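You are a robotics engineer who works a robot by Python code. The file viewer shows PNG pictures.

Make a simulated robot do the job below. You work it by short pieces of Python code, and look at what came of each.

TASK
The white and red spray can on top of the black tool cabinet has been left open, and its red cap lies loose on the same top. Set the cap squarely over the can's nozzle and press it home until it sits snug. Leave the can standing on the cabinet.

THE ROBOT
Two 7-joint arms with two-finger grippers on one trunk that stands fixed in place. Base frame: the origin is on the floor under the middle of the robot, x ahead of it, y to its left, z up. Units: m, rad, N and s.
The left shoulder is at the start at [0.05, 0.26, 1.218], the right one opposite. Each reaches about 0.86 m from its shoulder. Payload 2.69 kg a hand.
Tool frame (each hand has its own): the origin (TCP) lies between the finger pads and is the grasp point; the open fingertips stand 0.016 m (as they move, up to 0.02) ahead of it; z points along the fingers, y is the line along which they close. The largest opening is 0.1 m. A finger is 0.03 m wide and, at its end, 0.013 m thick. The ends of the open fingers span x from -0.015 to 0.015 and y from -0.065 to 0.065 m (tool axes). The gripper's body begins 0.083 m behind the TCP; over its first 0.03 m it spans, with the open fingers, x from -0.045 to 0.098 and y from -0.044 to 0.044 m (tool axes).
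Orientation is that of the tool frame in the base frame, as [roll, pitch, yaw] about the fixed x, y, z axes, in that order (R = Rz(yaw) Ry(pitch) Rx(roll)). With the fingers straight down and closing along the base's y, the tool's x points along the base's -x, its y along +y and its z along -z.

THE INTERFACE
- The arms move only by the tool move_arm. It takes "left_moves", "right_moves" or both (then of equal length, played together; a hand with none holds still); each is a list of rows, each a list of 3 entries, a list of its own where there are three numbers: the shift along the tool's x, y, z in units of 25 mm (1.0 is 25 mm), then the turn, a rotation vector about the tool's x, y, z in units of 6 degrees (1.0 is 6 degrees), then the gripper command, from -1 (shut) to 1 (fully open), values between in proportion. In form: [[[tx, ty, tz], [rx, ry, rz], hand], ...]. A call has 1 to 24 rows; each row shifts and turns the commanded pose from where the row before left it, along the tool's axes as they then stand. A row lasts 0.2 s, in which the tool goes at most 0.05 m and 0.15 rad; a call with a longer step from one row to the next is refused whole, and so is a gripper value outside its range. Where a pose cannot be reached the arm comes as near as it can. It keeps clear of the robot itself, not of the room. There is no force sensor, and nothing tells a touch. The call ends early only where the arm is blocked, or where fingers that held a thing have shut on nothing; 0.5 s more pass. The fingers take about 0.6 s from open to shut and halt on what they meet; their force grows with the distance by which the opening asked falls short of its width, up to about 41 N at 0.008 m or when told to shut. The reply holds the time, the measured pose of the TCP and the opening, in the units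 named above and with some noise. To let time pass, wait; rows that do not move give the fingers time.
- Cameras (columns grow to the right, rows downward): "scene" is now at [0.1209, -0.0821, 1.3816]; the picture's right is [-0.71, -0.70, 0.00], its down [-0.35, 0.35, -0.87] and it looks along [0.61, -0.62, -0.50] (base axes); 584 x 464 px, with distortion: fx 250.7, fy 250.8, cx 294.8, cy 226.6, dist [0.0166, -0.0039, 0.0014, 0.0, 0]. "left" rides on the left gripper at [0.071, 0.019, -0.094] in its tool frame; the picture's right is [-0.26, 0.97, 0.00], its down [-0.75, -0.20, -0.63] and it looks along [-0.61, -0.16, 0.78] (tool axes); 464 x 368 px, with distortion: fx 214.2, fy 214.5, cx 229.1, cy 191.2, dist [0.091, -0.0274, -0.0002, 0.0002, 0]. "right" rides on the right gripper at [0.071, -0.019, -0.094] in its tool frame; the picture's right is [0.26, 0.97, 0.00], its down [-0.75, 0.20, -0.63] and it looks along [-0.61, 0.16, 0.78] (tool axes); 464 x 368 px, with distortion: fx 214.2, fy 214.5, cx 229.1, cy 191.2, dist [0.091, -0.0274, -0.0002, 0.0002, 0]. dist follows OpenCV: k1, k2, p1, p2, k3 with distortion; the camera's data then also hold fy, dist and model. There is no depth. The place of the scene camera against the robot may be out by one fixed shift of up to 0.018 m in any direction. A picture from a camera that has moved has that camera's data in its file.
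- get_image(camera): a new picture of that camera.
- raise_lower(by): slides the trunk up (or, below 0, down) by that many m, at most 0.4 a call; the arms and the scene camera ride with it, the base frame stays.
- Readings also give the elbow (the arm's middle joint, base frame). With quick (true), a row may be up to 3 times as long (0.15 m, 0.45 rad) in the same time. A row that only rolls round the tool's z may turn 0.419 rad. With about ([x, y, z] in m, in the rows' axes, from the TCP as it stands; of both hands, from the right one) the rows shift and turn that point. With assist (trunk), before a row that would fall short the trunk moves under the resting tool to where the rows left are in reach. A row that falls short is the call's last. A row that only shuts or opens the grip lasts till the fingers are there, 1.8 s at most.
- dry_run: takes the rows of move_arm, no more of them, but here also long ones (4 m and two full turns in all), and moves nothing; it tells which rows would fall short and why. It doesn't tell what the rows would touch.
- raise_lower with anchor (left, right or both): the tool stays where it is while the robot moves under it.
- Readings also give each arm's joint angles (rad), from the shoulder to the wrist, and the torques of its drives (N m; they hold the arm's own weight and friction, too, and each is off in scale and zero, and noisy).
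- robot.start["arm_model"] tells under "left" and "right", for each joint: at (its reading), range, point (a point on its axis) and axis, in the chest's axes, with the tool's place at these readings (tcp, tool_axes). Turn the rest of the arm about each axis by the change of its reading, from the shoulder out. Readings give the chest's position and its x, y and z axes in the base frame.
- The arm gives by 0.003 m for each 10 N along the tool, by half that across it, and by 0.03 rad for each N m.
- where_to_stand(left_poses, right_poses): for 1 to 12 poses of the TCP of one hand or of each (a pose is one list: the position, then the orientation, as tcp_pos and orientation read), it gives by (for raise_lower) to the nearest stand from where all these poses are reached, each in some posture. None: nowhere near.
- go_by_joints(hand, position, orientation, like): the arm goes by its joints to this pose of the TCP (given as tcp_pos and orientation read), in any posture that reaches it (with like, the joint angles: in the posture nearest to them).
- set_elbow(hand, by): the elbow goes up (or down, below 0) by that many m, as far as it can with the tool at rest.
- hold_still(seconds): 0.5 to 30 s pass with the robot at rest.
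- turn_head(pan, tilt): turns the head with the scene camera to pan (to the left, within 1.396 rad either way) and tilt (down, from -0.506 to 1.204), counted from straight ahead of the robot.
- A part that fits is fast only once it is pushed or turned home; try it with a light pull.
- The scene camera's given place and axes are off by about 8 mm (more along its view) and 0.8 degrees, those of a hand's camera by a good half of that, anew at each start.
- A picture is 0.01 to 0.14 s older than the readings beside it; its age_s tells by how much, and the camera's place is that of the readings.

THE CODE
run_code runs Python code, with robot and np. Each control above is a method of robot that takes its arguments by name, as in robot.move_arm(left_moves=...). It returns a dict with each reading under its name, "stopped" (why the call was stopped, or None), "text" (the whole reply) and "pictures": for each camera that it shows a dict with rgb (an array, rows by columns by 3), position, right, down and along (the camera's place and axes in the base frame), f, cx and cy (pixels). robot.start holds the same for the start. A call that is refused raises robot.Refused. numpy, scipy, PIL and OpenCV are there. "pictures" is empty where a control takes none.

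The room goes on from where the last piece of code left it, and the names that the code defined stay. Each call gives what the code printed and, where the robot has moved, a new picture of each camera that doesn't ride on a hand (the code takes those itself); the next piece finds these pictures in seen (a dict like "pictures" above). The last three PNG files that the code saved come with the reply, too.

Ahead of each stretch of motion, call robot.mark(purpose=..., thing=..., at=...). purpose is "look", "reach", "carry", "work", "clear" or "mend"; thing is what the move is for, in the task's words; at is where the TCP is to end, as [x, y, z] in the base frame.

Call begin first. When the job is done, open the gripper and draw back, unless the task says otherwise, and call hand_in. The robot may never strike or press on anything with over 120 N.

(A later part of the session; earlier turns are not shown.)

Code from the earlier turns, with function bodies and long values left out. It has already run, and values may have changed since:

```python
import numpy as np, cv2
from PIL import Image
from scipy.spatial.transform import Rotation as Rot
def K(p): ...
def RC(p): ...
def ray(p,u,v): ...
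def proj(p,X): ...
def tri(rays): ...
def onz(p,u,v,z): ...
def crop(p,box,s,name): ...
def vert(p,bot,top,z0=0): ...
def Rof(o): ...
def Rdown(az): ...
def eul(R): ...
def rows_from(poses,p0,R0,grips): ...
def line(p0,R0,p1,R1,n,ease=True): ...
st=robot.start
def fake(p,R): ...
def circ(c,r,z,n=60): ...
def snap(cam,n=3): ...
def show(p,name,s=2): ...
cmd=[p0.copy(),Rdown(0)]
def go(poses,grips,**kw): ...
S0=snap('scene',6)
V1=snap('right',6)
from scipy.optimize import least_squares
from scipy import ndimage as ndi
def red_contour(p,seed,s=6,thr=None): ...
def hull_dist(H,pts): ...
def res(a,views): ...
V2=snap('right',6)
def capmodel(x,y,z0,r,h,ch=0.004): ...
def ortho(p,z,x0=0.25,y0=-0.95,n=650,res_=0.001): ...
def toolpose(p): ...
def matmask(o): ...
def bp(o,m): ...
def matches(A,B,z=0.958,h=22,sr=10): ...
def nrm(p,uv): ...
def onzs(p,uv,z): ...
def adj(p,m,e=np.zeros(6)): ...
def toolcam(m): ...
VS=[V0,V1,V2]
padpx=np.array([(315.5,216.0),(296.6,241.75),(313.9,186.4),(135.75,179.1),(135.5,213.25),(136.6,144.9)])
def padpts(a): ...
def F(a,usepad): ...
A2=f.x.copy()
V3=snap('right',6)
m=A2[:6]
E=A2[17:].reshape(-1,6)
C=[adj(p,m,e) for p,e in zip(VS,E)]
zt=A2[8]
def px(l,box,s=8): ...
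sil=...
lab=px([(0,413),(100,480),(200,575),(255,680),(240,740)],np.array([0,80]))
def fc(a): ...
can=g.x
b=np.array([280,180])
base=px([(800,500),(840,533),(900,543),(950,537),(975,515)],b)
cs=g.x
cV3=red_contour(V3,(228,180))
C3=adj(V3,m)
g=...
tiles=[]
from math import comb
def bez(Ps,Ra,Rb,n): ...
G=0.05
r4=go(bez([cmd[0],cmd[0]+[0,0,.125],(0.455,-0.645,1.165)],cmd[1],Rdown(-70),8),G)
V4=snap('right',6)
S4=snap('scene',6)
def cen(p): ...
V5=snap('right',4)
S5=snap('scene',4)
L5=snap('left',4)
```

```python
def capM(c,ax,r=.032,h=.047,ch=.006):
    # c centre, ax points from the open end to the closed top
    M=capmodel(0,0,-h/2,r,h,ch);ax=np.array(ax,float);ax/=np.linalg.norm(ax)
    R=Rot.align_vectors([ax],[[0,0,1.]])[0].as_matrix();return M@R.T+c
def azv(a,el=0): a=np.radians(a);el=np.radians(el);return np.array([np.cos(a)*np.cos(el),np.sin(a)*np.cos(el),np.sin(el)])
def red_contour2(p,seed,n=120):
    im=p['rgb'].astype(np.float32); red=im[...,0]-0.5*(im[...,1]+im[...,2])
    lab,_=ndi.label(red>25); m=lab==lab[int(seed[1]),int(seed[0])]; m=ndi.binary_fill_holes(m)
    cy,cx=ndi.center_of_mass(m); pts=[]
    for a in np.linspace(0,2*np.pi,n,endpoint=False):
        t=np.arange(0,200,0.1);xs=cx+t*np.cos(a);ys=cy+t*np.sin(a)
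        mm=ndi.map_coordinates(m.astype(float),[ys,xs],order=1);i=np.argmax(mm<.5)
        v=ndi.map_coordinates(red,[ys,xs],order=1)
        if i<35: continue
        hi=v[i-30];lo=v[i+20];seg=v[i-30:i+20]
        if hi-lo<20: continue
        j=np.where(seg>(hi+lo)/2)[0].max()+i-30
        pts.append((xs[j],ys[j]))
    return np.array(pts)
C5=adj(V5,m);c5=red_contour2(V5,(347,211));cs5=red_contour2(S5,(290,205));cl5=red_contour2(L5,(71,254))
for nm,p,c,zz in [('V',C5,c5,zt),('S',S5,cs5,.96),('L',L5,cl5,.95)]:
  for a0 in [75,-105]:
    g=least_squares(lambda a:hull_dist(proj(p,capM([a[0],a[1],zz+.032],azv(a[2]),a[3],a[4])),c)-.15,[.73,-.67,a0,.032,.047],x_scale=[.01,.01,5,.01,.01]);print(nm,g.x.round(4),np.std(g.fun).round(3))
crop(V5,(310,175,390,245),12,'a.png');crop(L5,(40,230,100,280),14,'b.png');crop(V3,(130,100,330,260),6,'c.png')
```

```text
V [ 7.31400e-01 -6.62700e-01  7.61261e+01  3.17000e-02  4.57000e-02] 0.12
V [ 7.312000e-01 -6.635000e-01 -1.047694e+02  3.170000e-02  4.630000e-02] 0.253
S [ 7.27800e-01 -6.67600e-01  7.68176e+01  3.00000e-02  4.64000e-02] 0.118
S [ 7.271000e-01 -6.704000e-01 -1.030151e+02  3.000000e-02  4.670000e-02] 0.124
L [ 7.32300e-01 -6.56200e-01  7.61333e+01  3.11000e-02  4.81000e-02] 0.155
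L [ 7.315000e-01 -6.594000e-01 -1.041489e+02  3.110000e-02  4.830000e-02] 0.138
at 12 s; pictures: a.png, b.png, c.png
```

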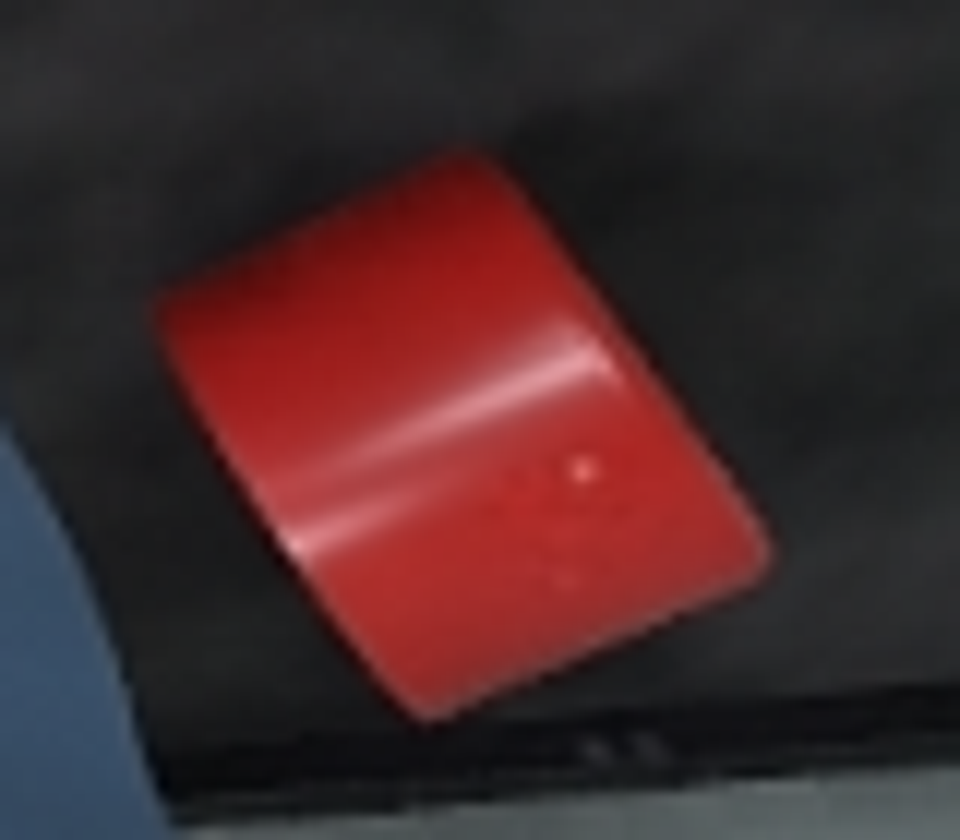

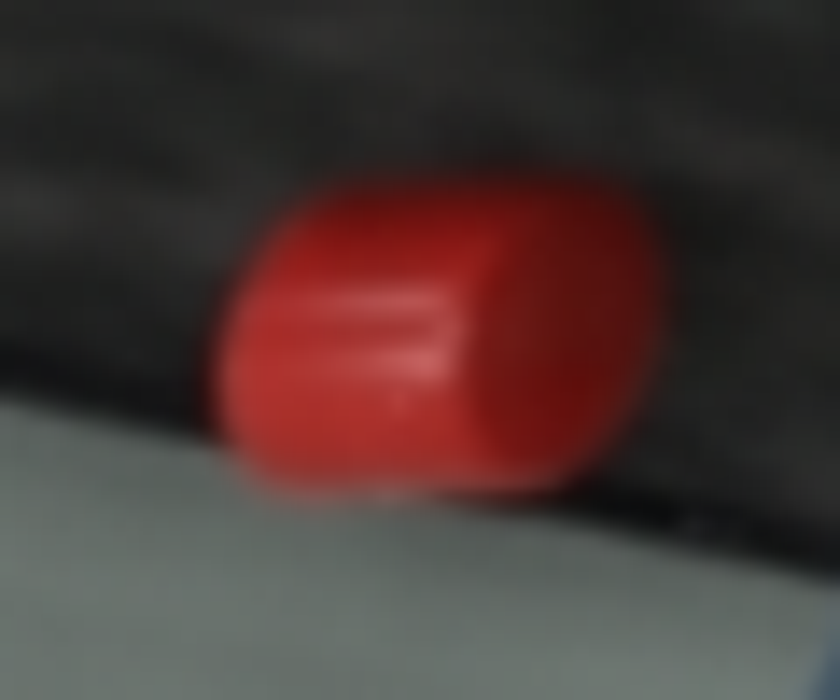

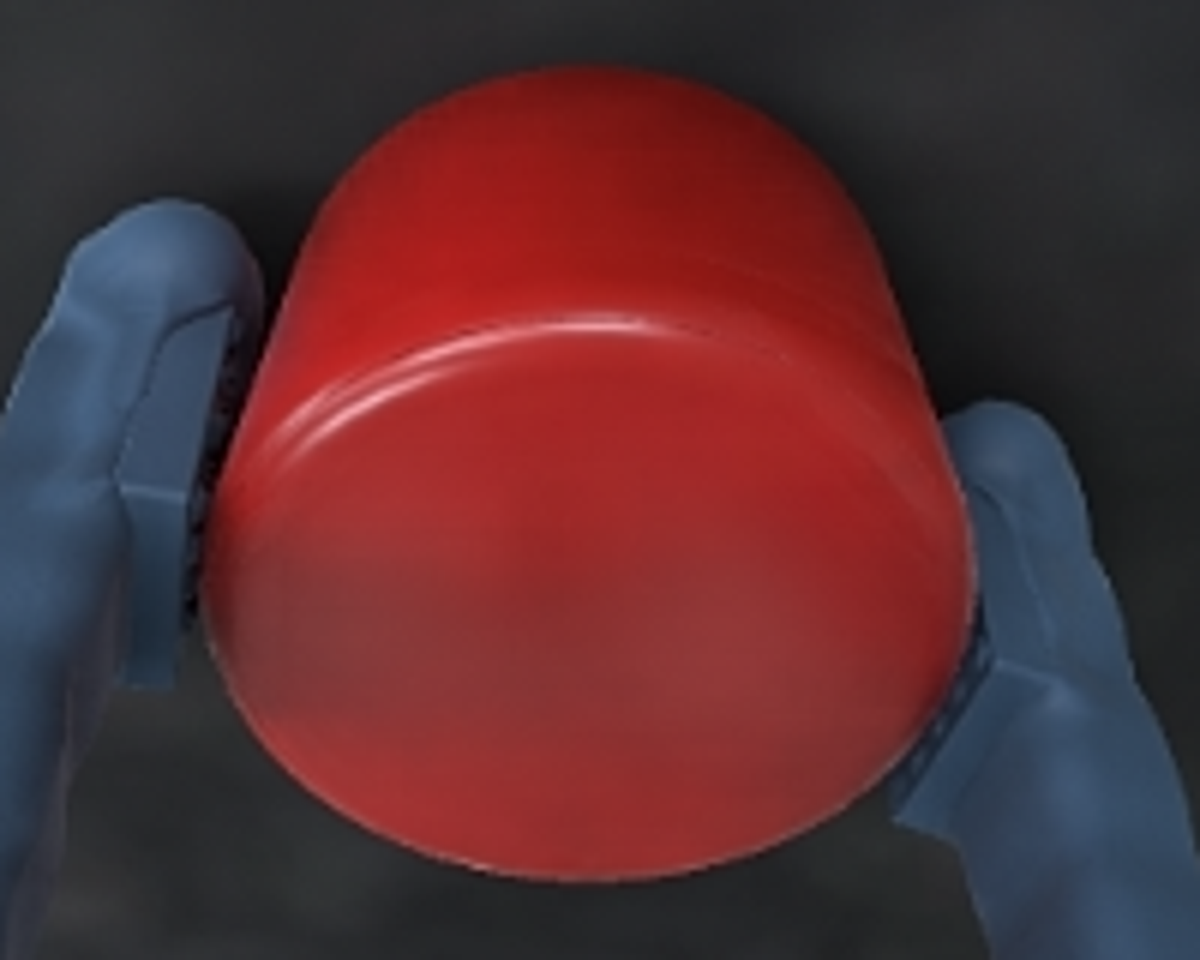

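```python
np.set_printoptions(suppress=True,linewidth=160)
TC=toolcam(m)
def onx(uv,x):
    o,d=ray(TC,*uv);return o+d*(x-o[0])/d[0]
for w,(nh,fh,nt) in {0.1:((135.75,179.1),(135.5,213.25),(136.6,144.9)),0.0692:((160.5,182.3),(158.2,214.2),(168.2,150.8)),0.053:((171.2,184.5),(167.5,216.2),(179.5,153.2))}.items():
    a,b,c=onx(nh,.0102),onx(fh,-.0102),onx(nt,.0102)
    print(w,a.round(4),b.round(4),c.round(4),'slant',np.degrees(np.arctan2(a[1]-c[1],c[2]-a[2])).round(1))
def capM2(c,ax,r,r2,h,ch):
    L=[circ((0,0),r,-h/2,90)]
    for a in np.linspace(0,np.pi/2,5): L.append(circ((0,0),r2-ch+ch*np.cos(a),h/2-ch+ch*np.sin(a),90))
    ax=np.array(ax,float);ax/=np.linalg.norm(ax);v=np.cross([0,0,1.],ax);s=np.linalg.norm(v)
    R=Rot.from_rotvec(v/(s+1e-12)*np.arctan2(s,ax[2])).as_matrix();return np.vstack(L)@R.T+c
c2=red_contour2(V2,(232,130));c3=red_contour2(V3,(228,180));c1=red_contour2(V1,(239,143))
def ff(a):
    sh=a[:4];h=sh[2]
    return np.r_[hull_dist(proj(C5,capM2([a[4],a[5],zt+(sh[0]+sh[1])/2],azv(a[6],a[7]),*sh)),c5),hull_dist(proj(C[2],capM2([a[8],a[9],zt+h/2],[0,0,1],*sh)),c2),hull_dist(proj(C[1],capM2([a[10],a[11],zt+h/2],[0,0,1],*sh)),c1),hull_dist(proj(C3,capM2([a[12],a[13],a[14]+h/2],[0,0,1],*sh)),c3)]-a[15]
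g=least_squares(ff,[.032,.031,.046,.003,.731,-.663,76,0,.546,-.547,.546,-.547,.546,-.547,.957,0],x_scale=[.001]*6+[1,1]+[.001]*7+[.1],loss='soft_l1',f_scale=.3);print(g.x.round(4),np.std(g.fun));shape=g.x[:4];lie=g.x[4:8]
# own arm model
AM=st['arm_model']['right']
def fk(q,chest=np.array([0,0,1.2167])):
    T=np.eye(4);pts=[]
    for i in range(7):
        a=np.array(AM['axis'][i]);a=a/np.linalg.norm(a);p=np.array(AM['point'][i]);pts.append(T[:3,:3]@p+T[:3,3]+chest)
        R=Rot.from_rotvec(a*(q[i]-AM['at'][i])).as_matrix();M=np.eye(4);M[:3,:3]=R;M[:3,3]=p-R@p;T=T@M
    return T[:3,:3]@AM['tcp']+T[:3,3]+chest,T[:3,:3]@np.array(AM['tool_axes']).T,np.array(pts)
t,R,pts=fk(r4['right_joint angles']);print(t,r4['right_tcp_pos'],np.linalg.norm(pts[3]-pts[1]),np.linalg.norm(pts[5]-pts[3]),np.linalg.norm(t-pts[5]))
def Rlean(az,lean,roll=0): # fingers lean from straight down toward azimuth az
    return Rdown(az)@Rot.from_euler('y',-lean,degrees=True).as_matrix()@Rot.from_euler('z',roll,degrees=True).as_matrix()
cc=np.array([lie[0],lie[1],zt+.0315])
for lean in [35,40,45,50,55,60]:
    for roll in [0,180]:
        R=Rlean(lie[2]-90,lean,roll);p=cc-R[:,2]*.022
        print(lean,roll,R[:,2].round(2),p.round(3),np.linalg.norm((p-R[:,2]*.205-[.05,-.26,0])[:2]).round(3),robot.where_to_stand(right_poses=[p.tolist()+eul(R)])['text'])
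```

```text
0.1 [ 0.0102 -0.0417 -0.0193] [-0.0102 -0.0418 -0.0196] [ 0.0102 -0.0499  0.0074] slant 17.0
0.0692 [ 0.0102 -0.032  -0.0181] [-0.0102 -0.0319 -0.0177] [ 0.0102 -0.0347  0.009 ] slant 5.6
0.053 [ 0.0102 -0.0275 -0.0181] [-0.0102 -0.0274 -0.0179] [ 0.0102 -0.0288  0.0093] slant 2.8
[ 0.0326  0.0321  0.0465  0.0065  0.731  -0.6625 76.1151  0.0119  0.5458 -0.5468  0.5458 -0.5467  0.5459 -0.5464  0.9572 -0.2224] 0.14592234384700362
[ 0.47001507 -0.62925211  1.15295824] [0.4692, -0.63, 1.1534] 0.33059827535630976 0.3205892644962709 0.20500009762987612
35 0 [ 0.56 -0.14 -0.82] [ 0.719 -0.66   1.005] 0.667 by: None
35 180 [ 0.56 -0.14 -0.82] [ 0.719 -0.66   1.005] 0.667 by: None
40 0 [ 0.62 -0.15 -0.77] [ 0.717 -0.659  1.004] 0.653 by: None
40 180 [ 0.62 -0.15 -0.77] [ 0.717 -0.659  1.004] 0.653 by: None
45 0 [ 0.69 -0.17 -0.71] [ 0.716 -0.659  1.003] 0.639 by: None
45 180 [ 0.69 -0.17 -0.71] [ 0.716 -0.659  1.003] 0.639 by: None
50 0 [ 0.74 -0.18 -0.64] [ 0.715 -0.658  1.001] 0.626 by: None
50 180 [ 0.74 -0.18 -0.64] [ 0.715 -0.658  1.001] 0.626 by: None
55 0 [ 0.8  -0.2  -0.57] [ 0.713 -0.658  1.   ] 0.615 by: -0.1
55 180 [ 0.8  -0.2  -0.57] [ 0.713 -0.658  1.   ] 0.615 by: -0.1
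60 0 [ 0.84 -0.21 -0.5 ] [ 0.712 -0.658  0.998] 0.605 by: -0.1
60 180 [ 0.84 -0.21 -0.5 ] [ 0.712 -0.658  0.998] 0.605 by: -0.1
at 12 s; pictures: scene
```

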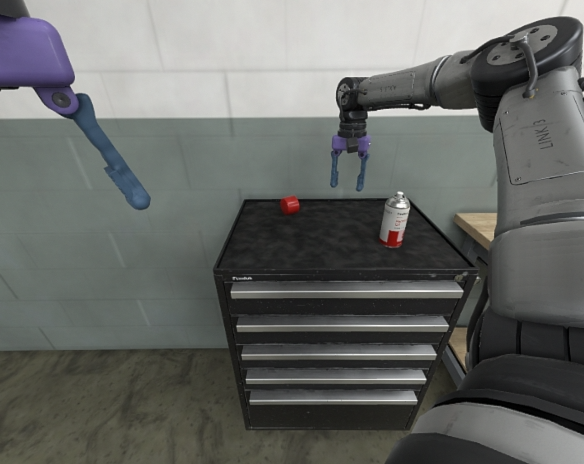

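```python
cc=np.array([lie[0],lie[1],zt+.0325])
off=np.array([-.018,0,.012])
def viaposes(pa,Ra,pb,Rb,n): return line(pa,Ra,pb,Rb,n,False)
for lean in [60,65,70]:
    R=Rlean(lie[2]-90,lean,180);p=cc-R@off;pre=p-R[:,2]*.06
    ps=viaposes(cmd[0],cmd[1],pre,R,6)+[(p,R)]
    w=p-R[:,2]*.205
    print(lean,p.round(3),R[:,0].round(2),R[:,1].round(2),'wrist',w.round(3),np.linalg.norm(w-[.05,-.26,1.2167]).round(3),np.degrees(Rot.from_matrix(cmd[1].T@R).as_rotvec()).round(0))
    print(robot.dry_run(right_moves=rows_from(ps,cmd[0],cmd[1],[.6]*len(ps)))['text'])
    print(robot.where_to_stand(right_poses=[p.tolist()+eul(R)])['text'])
```

```text
60 [ 0.73  -0.662  1.01 ] [ 0.49 -0.12  0.87] [-0.24 -0.97  0.  ] wrist [ 0.557 -0.62   1.112] 0.63 [-64.  34. 110.]
right hand would fall short: row 7 (row 7: joint 1 at its end (1 is at the shoulder); short by 0.048 m and 0.0 rad; another posture of the arm reaches the last pose; with assist the robot looks for a place from which the rows are in reach)
by: None
65 [ 0.728 -0.662  1.01 ] [ 0.41 -0.1   0.91] [-0.24 -0.97  0.  ] wrist [ 0.547 -0.617  1.096] 0.624 [-69.  37. 108.]
right hand would fall short: row 7 (row 7: joint 1 at its end (1 is at the shoulder); short by 0.039 m and 0.0 rad; another posture of the arm reaches the last pose; with assist the robot looks for a place from which the rows are in reach)
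by: -0.1
70 [ 0.726 -0.661  1.009] [ 0.33 -0.08  0.94] [-0.24 -0.97  0.  ] wrist [ 0.539 -0.615  1.079] 0.62 [-74.  39. 106.]
right hand would fall short: row 6, 7 (row 6: joint 1 at its end (1 is at the shoulder); short by 0.025 m and 0.244 rad; another posture of the arm reaches the last pose; with assist the robot looks for a place from which the rows are in reach)
by: -0.1
at 12 s; pictures: scene
```

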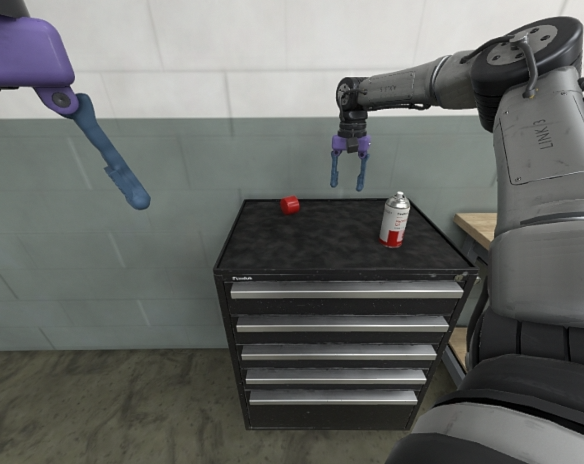

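```python
rng=np.array(AM['range'])
def ik(p,R,q0,dz):
    ch=np.array([0,0,1.2167+dz])
    def e(q):
        t,S,_=fk(q,ch);return np.r_[(t-p)*100,Rot.from_matrix(S@R.T).as_rotvec()*20,(q-q0)*.05]
    s=least_squares(e,np.clip(q0,rng[:,0]+.021,rng[:,1]-.021),bounds=(rng[:,0]+.02,rng[:,1]-.02));return s.x,np.linalg.norm(s.fun[:3])/100,fk(s.x,ch)[2]
q0=np.array(r4['right_joint angles'])
def Rset(az,beta,u=(-.8,0,.6)):
    z=azv(az);y=np.array([0,0,-1.]);x=np.cross(y,z);R=np.stack([x,y,z],1)
    d=R@np.array(u);d/=np.linalg.norm(d);return Rot.from_rotvec(np.cross([0,0,1.],d)*np.radians(beta)).as_matrix()@R
for lean in [65,70]:
  for dz in [-.12,-.16,-.2]:
    R=Rlean(lie[2]-90,lean,180);p=cc-R@off;pre=p-R[:,2]*.06;up=np.array([0,0,-dz])
    Rs_=Rset(-25,35);ps_=np.array([.56,-.55,zt+.05])
    ps=viaposes(cmd[0],cmd[1],pre+up,R,6)+[(p+up,R)]+viaposes(p+up,R,ps_+up,Rs_,4)+viaposes(ps_+up,Rs_,ps_+up+[0,0,.06],Rdown(65),3)+[(ps_+up-[0,0,.03],Rdown(65))]
    print(lean,dz,robot.dry_run(right_moves=rows_from(ps,cmd[0],cmd[1],[.6]*len(ps)))['text'])
    q=q0
    for i,(a,b) in enumerate(ps):
        q,err,pts=ik(a-up,b,q,dz)
        if i in(6,10,14): print('   ',q.round(2),round(err,4),'elbow',pts[3].round(2),'wrist',pts[5].round(2))
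```

```text
65 -0.12 every row is in reach
    [-1.1   2.31  0.36  0.82 -0.02  0.15 -0.74] 0.0 elbow [ 0.26 -0.5   1.18] wrist [ 0.55 -0.62  1.1 ]
    [-0.46  1.91  0.19  1.96  0.35 -0.93 -0.29] 0.0 elbow [ 0.12 -0.57  1.19] wrist [ 0.39 -0.45  1.08]
    [-1.    2.26  0.72  0.98  2.08 -1.47 -1.22] 0.0 elbow [ 0.24 -0.51  1.2 ] wrist [ 0.56 -0.55  1.18]
65 -0.16 every row is in reach
    [-1.02  2.35  0.27  0.81 -0.05  0.21 -0.66] 0.0 elbow [ 0.26 -0.49  1.16] wrist [ 0.55 -0.62  1.1 ]
    [-0.29  2.15 -0.02  1.96  0.45 -0.82 -0.14] 0.0 elbow [ 0.12 -0.54  1.22] wrist [ 0.39 -0.45  1.08]
    [-0.91  2.32  0.61  0.92  2.18 -1.51 -1.26] 0.0 elbow [ 0.24 -0.49  1.19] wrist [ 0.56 -0.55  1.18]
65 -0.2 every row is in reach
    [-0.95  2.39  0.22  0.77 -0.08  0.29 -0.58] 0.0 elbow [ 0.26 -0.48  1.14] wrist [ 0.55 -0.62  1.1 ]
    [-0.23  2.38 -0.14  1.95  0.54 -0.68 -0.  ] 0.0 elbow [ 0.12 -0.49  1.24] wrist [ 0.39 -0.45  1.08]
    [-0.86  2.38  0.56  0.85  2.24 -1.58 -1.31] 0.0 elbow [ 0.25 -0.48  1.16] wrist [ 0.56 -0.55  1.18]
70 -0.12 every row is in reach
    [-1.06  2.49 -0.11  0.88 -1.43 -0.29  1.09] 0.0 elbow [ 0.29 -0.46  1.21] wrist [ 0.54 -0.62  1.08]
    [-0.49  2.54 -0.25  1.96  0.19 -0.74  0.56] 0.0 elbow [ 0.19 -0.45  1.33] wrist [ 0.39 -0.45  1.08]
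    [-0.91  2.35  0.45  0.98  2.3  -1.38 -1.28] 0.0 elbow [ 0.25 -0.49  1.23] wrist [ 0.56 -0.55  1.18]
70 -0.16 every row is in reach
    [-0.99  2.55 -0.23  0.88 -1.57 -0.31  1.32] 0.0 elbow [ 0.29 -0.45  1.19] wrist [ 0.54 -0.62  1.08]
    [-0.37  2.55 -0.25  1.96  0.29 -0.66  0.43] 0.0 elbow [ 0.17 -0.45  1.3 ] wrist [ 0.39 -0.45  1.08]
    [-0.87  2.37  0.48  0.92  2.28 -1.47 -1.29] 0.0 elbow [ 0.25 -0.48  1.2 ] wrist [ 0.56 -0.55  1.18]
70 -0.2 every row is in reach
    [-0.94  2.33  0.29  0.86 -0.05  0.15 -0.7 ] 0.0 elbow [ 0.25 -0.5   1.14] wrist [ 0.54 -0.62  1.08]
    [-0.21  2.25 -0.06  1.95  0.58 -0.75 -0.18] 0.0 elbow [ 0.11 -0.52  1.21] wrist [ 0.39 -0.45  1.08]
    [-0.87  2.37  0.6   0.85  2.21 -1.59 -1.3 ] 0.0 elbow [ 0.25 -0.48  1.16] wrist [ 0.56 -0.55  1.18]
at 12 s; pictures: scene
```

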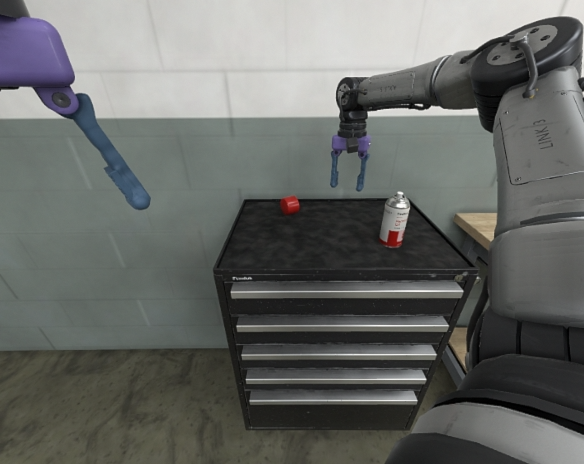

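```python
def go(poses,grips,**kw):
    if np.isscalar(grips): grips=[grips]*len(poses)
    r=robot.move_arm(right_moves=rows_from(poses,cmd[0],cmd[1],grips),**kw)
    cmd[0],cmd[1]=np.array(poses[-1][0]),poses[-1][1]
    print('t',r['time_s'],'stopped',r['stopped'],'cmd',cmd[0].round(4),'meas',r['right_tcp_pos'],'rot err',Rot.from_matrix(Rof(r['right_orientation'])@cmd[1].T).as_rotvec().round(4),'w',r['right_width'])
    print(' q',r['right_joint angles'],'tau',r['right_joint torques'],'elbow',r['right_elbow'],'chest',r['chest position'])
    if r['stopped']: cmd[0]=np.array(r['right_tcp_pos']);cmd[1]=Rof(r['right_orientation'])
    return r
RA=Rlean(lie[2]-90,65,180);pA=cc-RA@off;pre=pA-RA[:,2]*.06
ps=line(cmd[0],cmd[1],pre+[0,0,.15],RA,20)
d=robot.dry_run(right_moves=rows_from(ps,cmd[0],cmd[1],[.6]*20))['text'];print(d)
if d.startswith('every'):
    robot.mark(purpose='mend',thing='red cap',at=pA.round(3).tolist())
    r6=go(ps,np.minimum(.6,np.linspace(.15,1.2,20)))
    if not r6['stopped']:
        r6=robot.raise_lower(by=-.15);print(r6['text']);cmd[0]=cmd[0]-[0,0,.15]
    V6=snap('right',4);S6=snap('scene',4);show(V6,'a.png')
```

```text
every row is in reach
t 16.5 stopped None cmd [ 0.675  -0.6487  1.185 ] meas [0.6765, -0.6482, 1.1844] rot err [ 0.0001 -0.0057  0.0016] w 0.0802
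 q [-0.702, 2.29, 0.066, 1.164, -0.227, 0.073, -0.508] tau [12.78, 10.29, 3.98, -6.18, 0.24, -1.13, 0.08] elbow [0.2052, -0.5072, 1.3701] chest [0.0004, -0.0002, 1.2167]
time_s: 18.8
left_tcp_pos: [0.3692, -0.0694, 1.145]
left_orientation: [3.141, 0.0, -3.141]
left_width: 0.0999
left_joint angles: [2.072, -0.044, -1.276, 1.314, -1.126, 1.927, -1.627]
left_joint torques: [13.82, 4.66, 5.68, -2.03, -0.11, -0.04, -0.03]
left_elbow: [0.3358, 0.2251, 1.2323]
right_tcp_pos: [0.675, -0.6486, 1.0375]
right_orientation: [-3.141, -1.141, -0.24]
right_width: 0.0802
right_joint angles: [-0.698, 2.292, 0.061, 1.164, -0.187, 0.075, -0.546]
right_joint torques: [12.53, 10.14, 3.91, -6.32, 0.17, -1.11, 0.07]
right_elbow: [0.2059, -0.5035, 1.2233]
trunk travel left (down, up): [-0.126, 0.197]
chest position: [0.0006, 0.0004, 1.0678]
chest axes: [[1.0, 0.0, 0.0], [0.0, 1.0, 0.0], [0.0, 0.0, 1.0]]
head pan, tilt: [-0.792, 0.52]
at 19 s; pictures: scene, a.png
```

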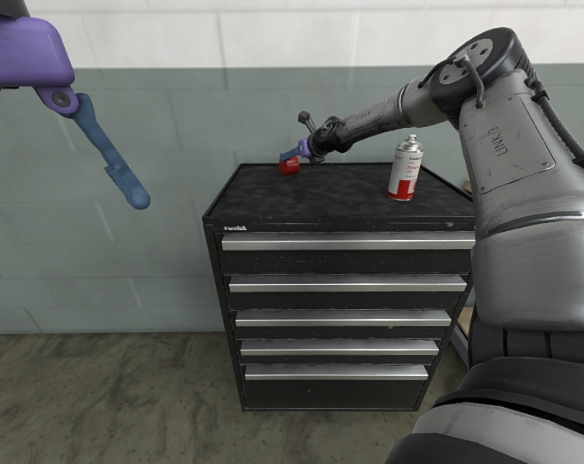

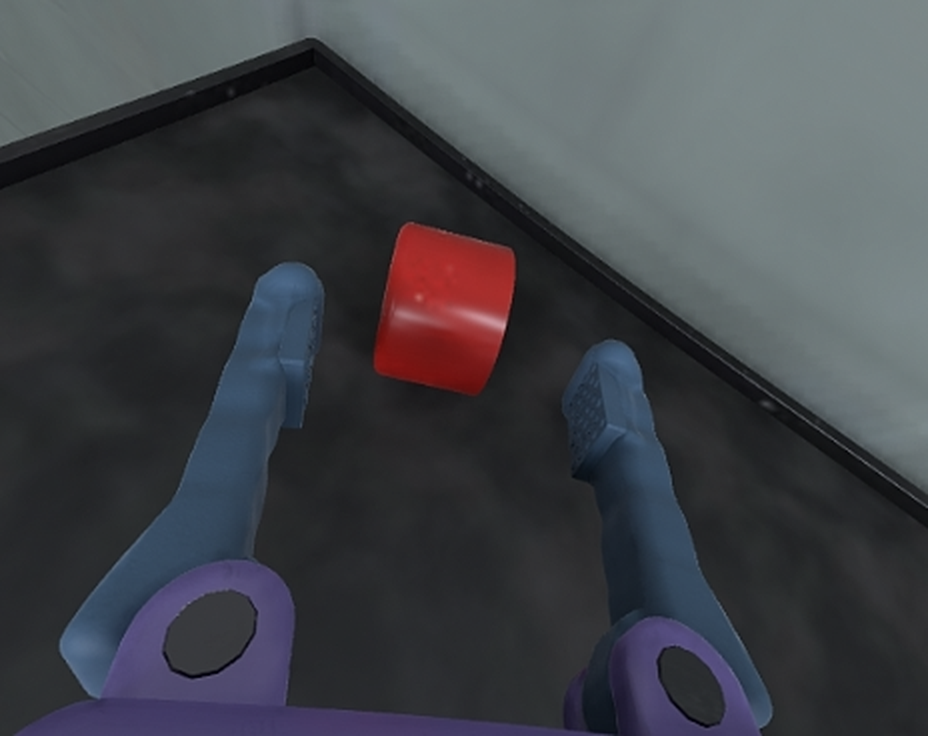

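```python
C6=adj(V6,m);c6=red_contour2(V6,(222,155))
def ff(a):
    sh=a[:4]
    return np.r_[hull_dist(proj(C6,capM2(a[4:7],azv(a[7],0),*sh)),c6)+.1,(sh[0]-.0325)/.0001]
g=least_squares(ff,[.0325,.032,.046,.003,.731,-.663,.988,76],x_scale=[.001]*7+[1],loss='soft_l1',f_scale=.3);print(g.x.round(4),np.std(g.fun))
t6,R6=toolpose(V6);print(t6,cmd[0],R6.T@(g.x[4:7]-t6),R6.T@azv(g.x[7]))
fit6=g.x
crop(V6,(175,100,275,210),9,'a.png')
```

```text
[ 0.0325  0.0322  0.0459  0.0048  0.7315 -0.6605  0.9887 76.1239] 0.1364731057878768
[ 0.6751298  -0.64898659  1.03795137] [ 0.67498854 -0.64869907  1.03500657] [-0.02085655 -0.00222827  0.07277937] [ 0.00164914 -0.99999755  0.0014763 ]
at 19 s; pictures: a.png
```

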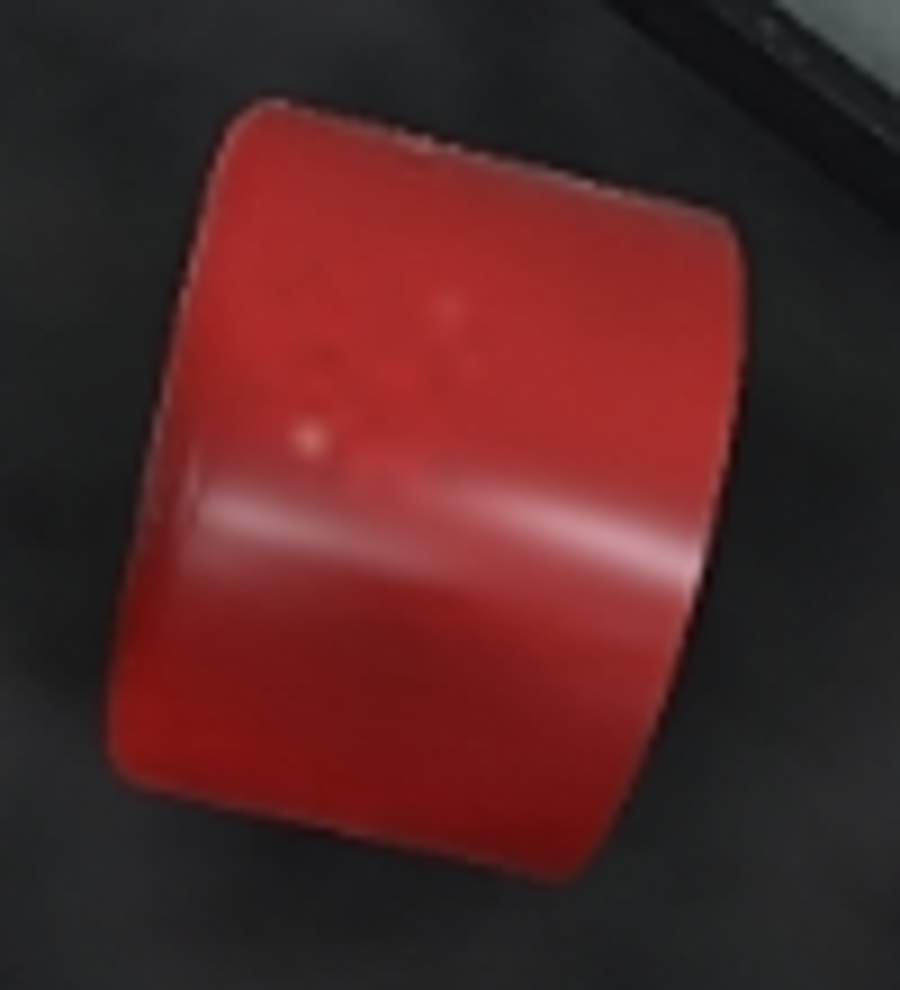

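```python
shape=np.array([.0325,.0322,.046,.004])
def W(w): return w/0.05-1
dl=R6.T@(fit6[4:7]-t6)-off
tg=cmd[0]+RA@dl
robot.mark(purpose='mend',thing='red cap',at=tg.round(3).tolist())
r7=go(line(cmd[0],cmd[1],tg,RA,5),[W(.08),W(.08),W(.074),W(.066),W(.06)])
V7=snap('right',4);show(V7,'a.png')
def inhand(V,seed,x0,ax0,keep=None,plot=None):
    c=red_contour2(V,seed)
    # drop outline points that border on a finger
    im=V['rgb'].astype(float);blue=ndi.binary_dilation((im[...,2]-im[...,0])>22,iterations=4)
    c=c[~blue[c[:,1].round().astype(int),c[:,0].round().astype(int)]]
    if keep is not None: c=c[keep(c)]
    ax0=np.array(ax0,float);ax0/=np.linalg.norm(ax0);e1=np.cross(ax0,[1,0,0]);e1/=np.linalg.norm(e1);e2=np.cross(ax0,e1)
    axf=lambda a:(ax0+a[3]*e1+a[4]*e2)/np.linalg.norm(ax0+a[3]*e1+a[4]*e2)
    g=least_squares(lambda a:hull_dist(proj(TC,capM2(a[:3],axf(a),*shape)),c)+.1,np.r_[x0,0,0],x_scale=[.001]*3+[.02]*2,loss='soft_l1',f_scale=.3)
    print('cap in tool',g.x[:3].round(4),'axis',axf(g.x).round(3),'rms',np.std(g.fun).round(2),len(c))
    return g.x[:3],axf(g.x)
h7=inhand(V7,(225,200),off,[0,-1,0])
```

```text
t 20.1 stopped None cmd [ 0.7278 -0.6595  1.0067] meas [0.7281, -0.6576, 1.0077] rot err [ 0.0018 -0.001   0.0035] w 0.06
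 q [-1.044, 2.325, 0.34, 0.824, -0.166, 0.187, -0.59] tau [16.08, 6.28, 2.55, -6.32, 0.26, -1.09, 0.04] elbow [0.2621, -0.4952, 1.1689] chest [0.0008, 0.0003, 1.0678]
cap in tool [-0.0164  0.0009  0.0114] axis [ 0.    -1.    -0.003] rms 0.26 120
at 20 s; pictures: scene, a.png
```

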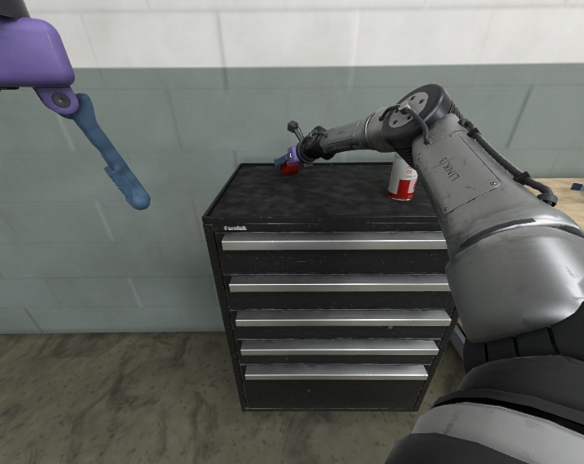

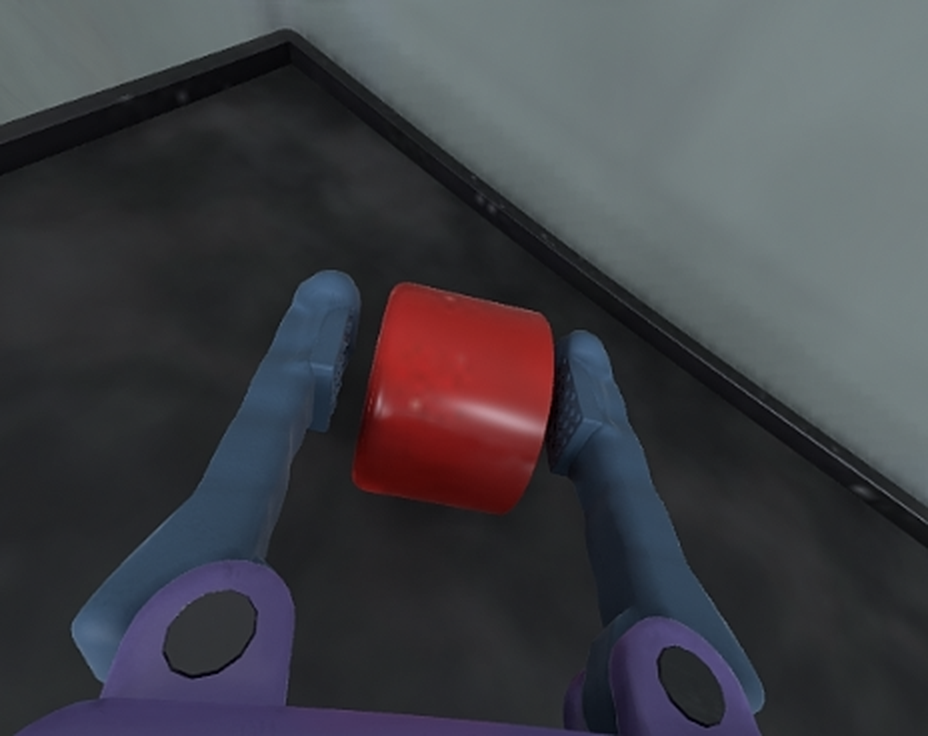

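```python
a=crop(V7,(140,125,320,245),7,'a.png');b=crop(V5,(140,125,320,245),7,'b.png')
```

```text
at 20 s; pictures: a.png, b.png
```

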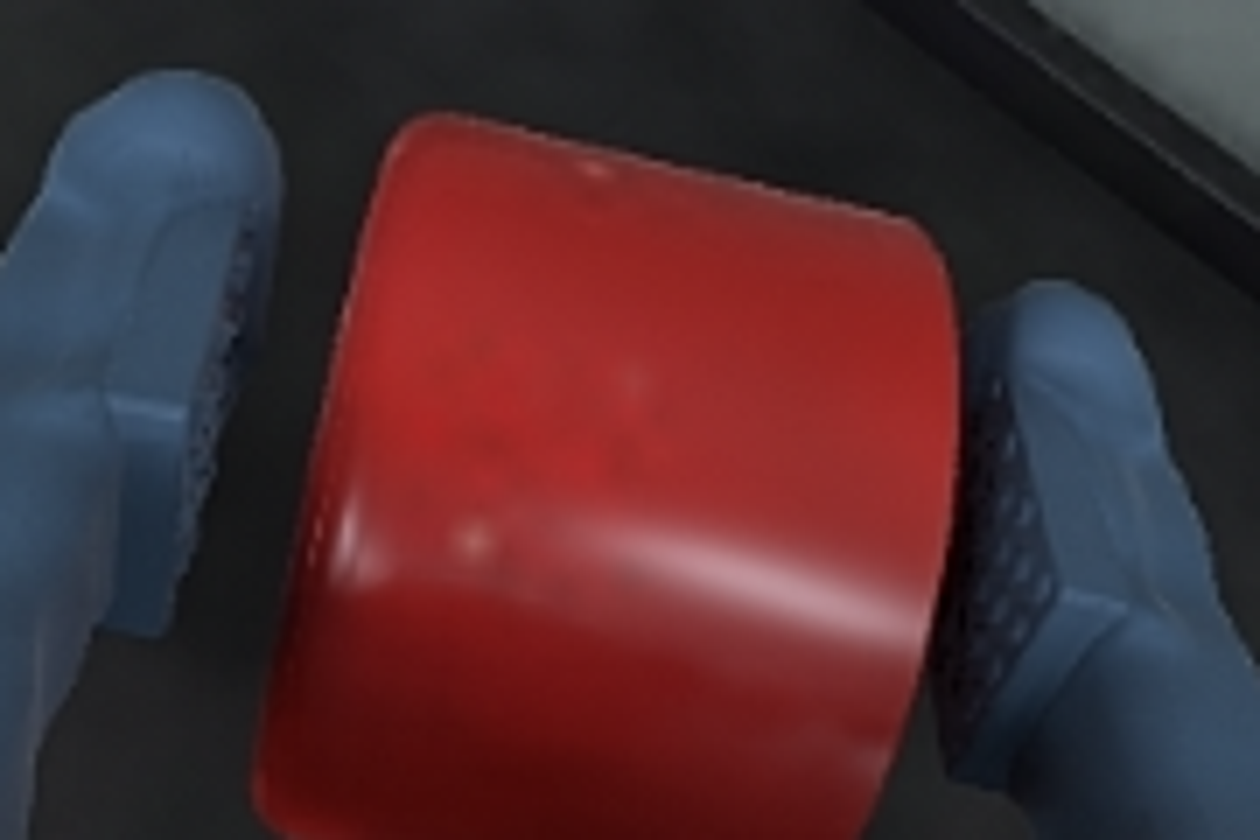

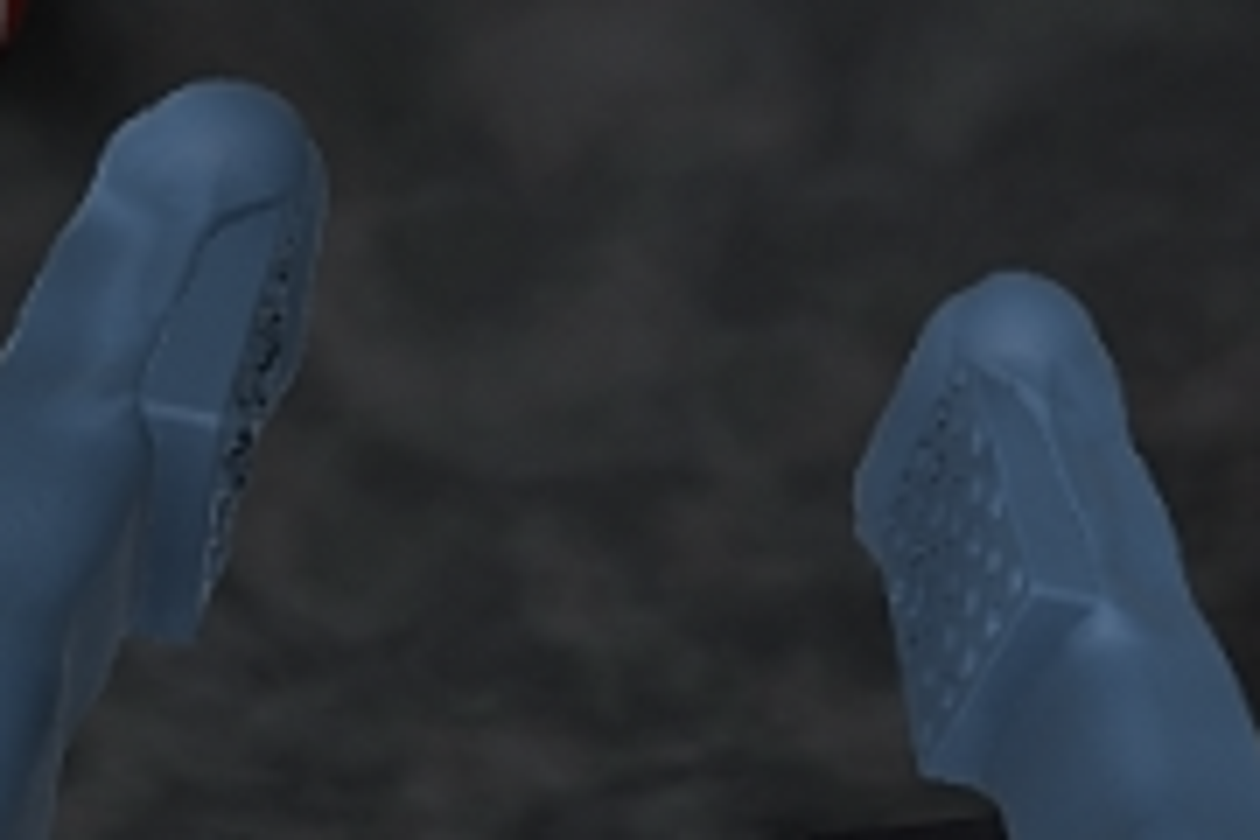

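```python
b=np.array([140,125])
D={0.06:px([(187,410),(163,637),(240,200),(1060,594),(952,780),(1010,372)],b,7),
   0.053:px([(217,418),(195,643),(285,198),(1030,590),(921,772),(970,362)],b,7),
   0.0692:np.array([(160.5,182.3),(158.2,214.2),(168.2,150.8),(295.7,209.8),(278.3,236.2),(292,180.7)]),
   0.1:padpx[[3,4,5,0,1,2]]}
for w,u in sorted(D.items()):
    q=[onx(a,x) for a,x in zip(u,[.0102,-.0102,.0102]*2)]
    print(w,'heel',q[0][1].round(4),q[3][1].round(4),q[1][1].round(4),q[4][1].round(4),'toe',q[2][1].round(4),q[5][1].round(4),'z',q[0][2].round(4),q[3][2].round(4),'slant',np.degrees(np.arctan2(q[0][1]-q[2][1]+q[5][1]-q[3][1],2*.0272)).round(1))
```

```text
0.053 heel -0.0278 0.0272 -0.0274 0.0275 toe -0.0286 0.028 z -0.018 -0.0184 slant 1.6
0.06 heel -0.0297 0.0294 -0.0296 0.03 toe -0.0316 0.0315 z -0.0178 -0.0181 slant 4.2
0.0692 heel -0.032 0.032 -0.0319 0.0317 toe -0.0347 0.0363 z -0.0181 -0.0177 slant 7.3
0.1 heel -0.0417 0.0418 -0.0418 0.0419 toe -0.0499 0.0497 z -0.0193 -0.0193 slant 16.5
at 20 s; pictures: none, as the robot has not moved
```

```python
import time
tg=cmd[0]+RA@np.array([.003,.0007,-.0015])
robot.mark(purpose='mend',thing='red cap',at=tg.round(3).tolist())
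GA=W(.037)
r8=go([(tg,RA)]*3,[W(.052),W(.044),GA])
for i in range(3):
    V8=snap('right',1);h8=inhand(V8,(225,200),off,[0,-1,0]);time.sleep(.3)
show(V8,'a.png')
```

```text
t 21.3 stopped None cmd [ 0.7276 -0.6601  1.0101] meas [0.7281, -0.6588, 1.0114] rot err [ 0.0025 -0.0032  0.0032] w 0.0431
 q [-1.037, 2.325, 0.337, 0.822, -0.166, 0.194, -0.588] tau [15.83, 7.27, 2.76, -6.68, 0.25, -0.95, 0.08] elbow [0.2586, -0.4976, 1.1696] chest [0.0006, 0.0004, 1.0678]
cap in tool [-0.0199  0.002   0.0126] axis [-0.01  -0.999 -0.032] rms 0.44 90
cap in tool [-0.0199  0.002   0.0126] axis [-0.009 -0.999 -0.033] rms 0.45 91
cap in tool [-0.0199  0.002   0.0126] axis [-0.01  -0.999 -0.033] rms 0.43 89
at 21 s; pictures: scene, a.png
```

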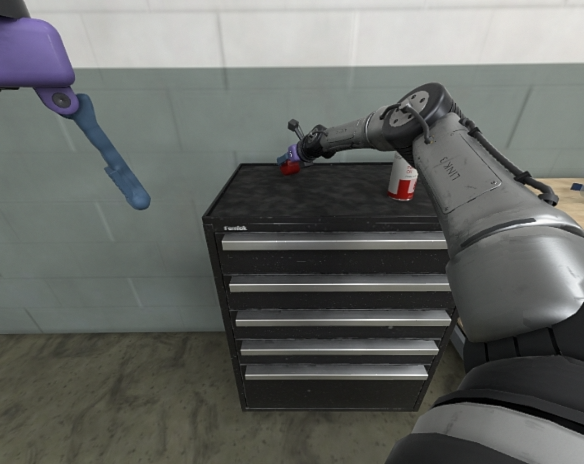

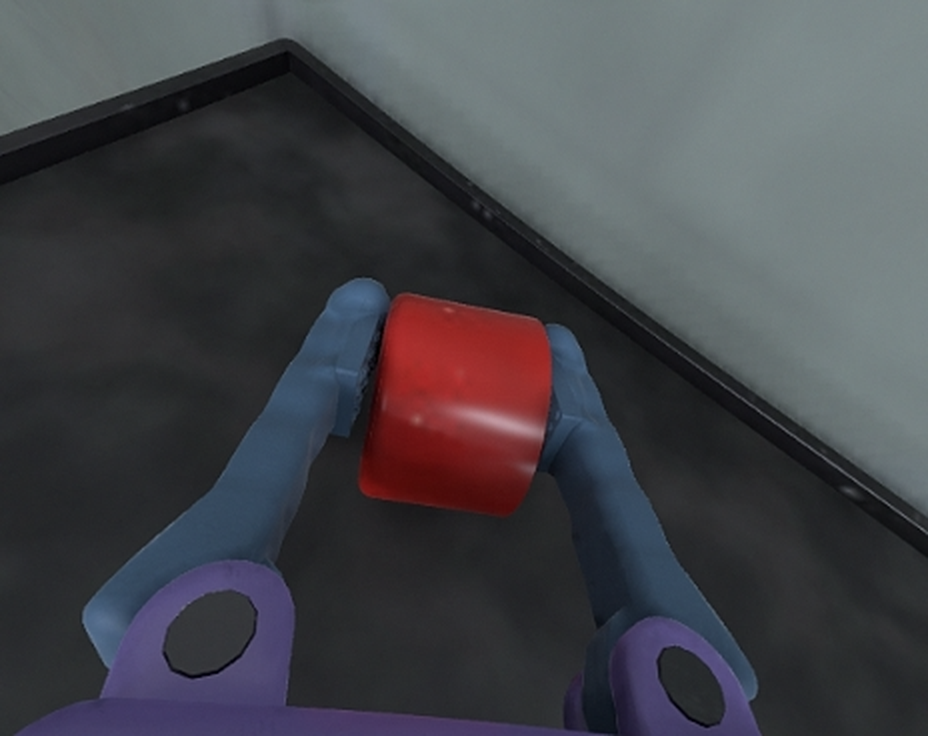

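```python
tg=cmd[0]+np.array([-.06,.035,.012])
robot.mark(purpose='mend',thing='red cap',at=tg.round(3).tolist())
r9=go(bez([cmd[0],cmd[0]+[-.01,.005,.012],tg],RA,RA,5),GA)
V9=snap('right',2);h9=inhand(V9,(225,200),off,[0,-1,0]);show(V9,'a.png')
```

```text
t 22.8 stopped None cmd [ 0.6676 -0.6251  1.0221] meas [0.6677, -0.6236, 1.0236] rot err [ 0.0025 -0.0032  0.0032] w 0.0431
 q [-0.649, 2.325, -0.005, 1.295, -0.182, -0.021, -0.508] tau [12.48, 10.5, 3.91, -6.96, 0.15, -0.98, 0.04] elbow [0.2025, -0.5025, 1.2369] chest [0.0007, 0.0003, 1.0678]
cap in tool [-0.0199  0.002   0.0126] axis [-0.009 -0.999 -0.033] rms 0.45 89
at 23 s; pictures: scene, a.png
```

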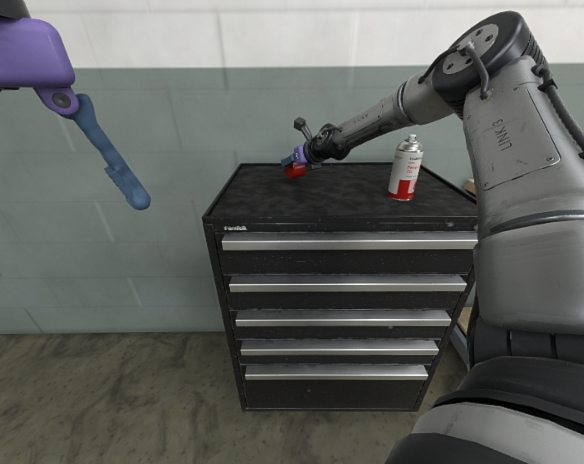

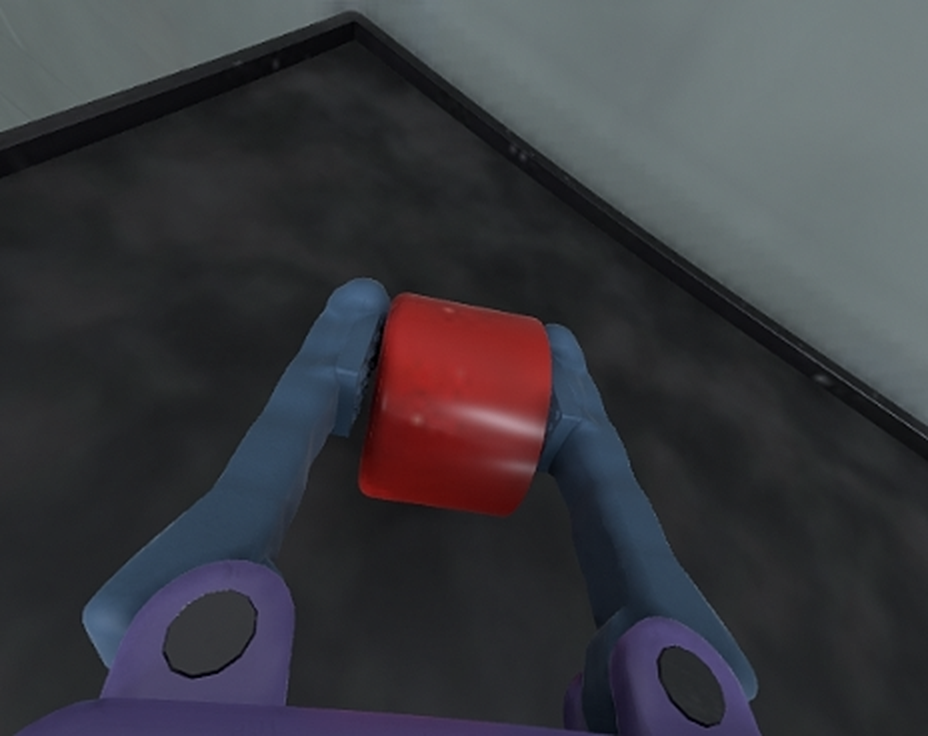

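```python
import itertools
capT=capM2(h9[0],h9[1],*shape); comT=h9[0]+h9[1]*.006
def handpts(w):
    f=[(x,s*(w/2+t),z) for x in(-.015,.015) for s in(-1,1) for t in(0,.013) for z in(-.018,.019)]
    sh=[(x,s*.044,-.07) for x in(-.015,.015) for s in(-1,1)]
    b=[(x,y,z) for x in(-.045,.098) for y in(-.044,.044) for z in(-.083,-.113)]
    wr=[(.055*np.cos(a),.055*np.sin(a),z) for a in np.linspace(0,6.28,12) for z in(-.14,-.24)]
    return np.array(f),np.array(sh+b+wr)
for u in [(-.8,0,.6),(-.7,0,.7),(-.6,0,.8),(-.5,0,.87)]:
    for beta in [32,35,38]:
        R=Rset(-25,beta,u);c=capT@R.T;lo=c[c[:,2].argmin()];f_,b_=handpts(.054)
        d=R@np.array(u);d[2]=0;d/=np.linalg.norm(d)
        print(u,beta,'tilt',np.degrees(np.arccos((R@h9[1])[2])).round(1),'finger',((f_@R.T)[:,2].min()-lo[2]).round(4),'body',((b_@R.T)[:,2].min()-lo[2]).round(4),'com margin',np.dot(lo-R@comT,d).round(4),'lo',lo.round(4))
```

```text
(-0.8, 0, 0.6) 32 tilt 31.3 finger 0.0044 body 0.0207 com margin 0.0127 lo [ 0.0296  0.018  -0.0507]
(-0.8, 0, 0.6) 35 tilt 34.3 finger 0.0063 body 0.0243 com margin 0.0105 lo [ 0.0272  0.0168 -0.0524]
(-0.8, 0, 0.6) 38 tilt 37.3 finger 0.0081 body 0.0279 com margin 0.0083 lo [ 0.0248  0.0155 -0.054 ]
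(-0.7, 0, 0.7) 32 tilt 31.1 finger 0.0037 body 0.0273 com margin 0.0129 lo [ 0.0304  0.0168 -0.0504]
(-0.7, 0, 0.7) 35 tilt 34.1 finger 0.0055 body 0.0315 com margin 0.0107 lo [ 0.0279  0.0159 -0.0521]
(-0.7, 0, 0.7) 38 tilt 37.1 finger 0.0074 body 0.0355 com margin 0.0085 lo [ 0.0253  0.0149 -0.0537]
(-0.6, 0, 0.8) 32 tilt 30.8 finger 0.003 body 0.0334 com margin 0.0131 lo [ 0.0312  0.0154 -0.0498]
(-0.6, 0, 0.8) 35 tilt 33.8 finger 0.0048 body 0.038 com margin 0.0109 lo [ 0.0286  0.0149 -0.0515]
(-0.6, 0, 0.8) 38 tilt 36.8 finger 0.0066 body 0.0426 com margin 0.0086 lo [ 0.0259  0.0143 -0.053 ]
(-0.5, 0, 0.87) 32 tilt 30.6 finger 0.0025 body 0.038 com margin 0.0132 lo [ 0.0318  0.0136 -0.0491]
(-0.5, 0, 0.87) 35 tilt 33.6 finger 0.0043 body 0.0431 com margin 0.011 lo [ 0.0292  0.0133 -0.0508]
(-0.5, 0, 0.87) 38 tilt 36.6 finger 0.006 body 0.0481 com margin 0.0088 lo [ 0.0265  0.0131 -0.0523]
at 23 s; pictures: none, as the robot has not moved
```

```python
uu=np.array([-.7,0,.7]);RS=Rset(-25,32,uu)
c=capT@RS.T;lo=c[c[:,2].argmin()];dd=RS@uu;dd[2]=0;dd/=np.linalg.norm(dd)
bias=np.array([0,.0012,.0015])
pS=np.array([.54,-.545,.9568])+dd*.0325-lo-bias
ps=bez([cmd[0],(cmd[0]+pS)/2+[0,0,.012],pS+[0,0,.022],pS],cmd[1],RS,14)
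f_,b_=handpts(.043)
print([round(float(min((np.vstack([capT,f_])@R.T)[:,2])+p[2]+bias[2]-.956),3) for p,R in ps],[round(float(min((b_@R.T)[:,2])+p[2]-.956),3) for p,R in ps])
d=robot.dry_run(right_moves=rows_from(ps+[(pS-dd*.05,RS)],cmd[0],cmd[1],[GA]*15))['text'];print(d,pS,dd)
if d.startswith('every'):
    robot.mark(purpose='mend',thing='red cap',at=pS.round(3).tolist())
    r10=go(ps,GA)
    V10=snap('right',3);S10=snap('scene',3);h10=inhand(V10,(225,200),off,[0,-1,0]);show(V10,'a.png');crop(S10,(260,130,410,230),8,'b.png')
    t,R=toolpose(V10);print('lowest',(capM2(*h10,*shape)@R.T+t)[:,2].min())
```

```text
[0.011, 0.01, 0.01, 0.009, 0.009, 0.009, 0.008, 0.008, 0.007, 0.006, 0.005, 0.004, 0.002, 0.001] [0.058, 0.055, 0.052, 0.049, 0.046, 0.043, 0.04, 0.038, 0.035, 0.033, 0.031, 0.029, 0.028, 0.027]
every row is in reach [ 0.54009126 -0.55188679  1.00566314] [0.93969262 0.34202014 0.        ]
t 25.9 stopped None cmd [ 0.5401 -0.5519  1.0057] meas [0.5408, -0.552, 1.007] rot err [-0.0027 -0.0048  0.0023] w 0.0431
 q [-0.225, 2.224, -0.161, 2.018, 0.415, -0.759, 0.068] tau [7.8, 11.15, 4.54, -4.61, -0.45, -0.53, 0.0] elbow [0.1125, -0.5229, 1.2559] chest [0.0006, 0.0004, 1.0676]
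cap in tool [-0.0197  0.0024  0.0126] axis [-0.025 -1.    -0.006] rms 0.31 93
lowest 0.9558607754717632
at 26 s; pictures: scene, a.png, b.png
```

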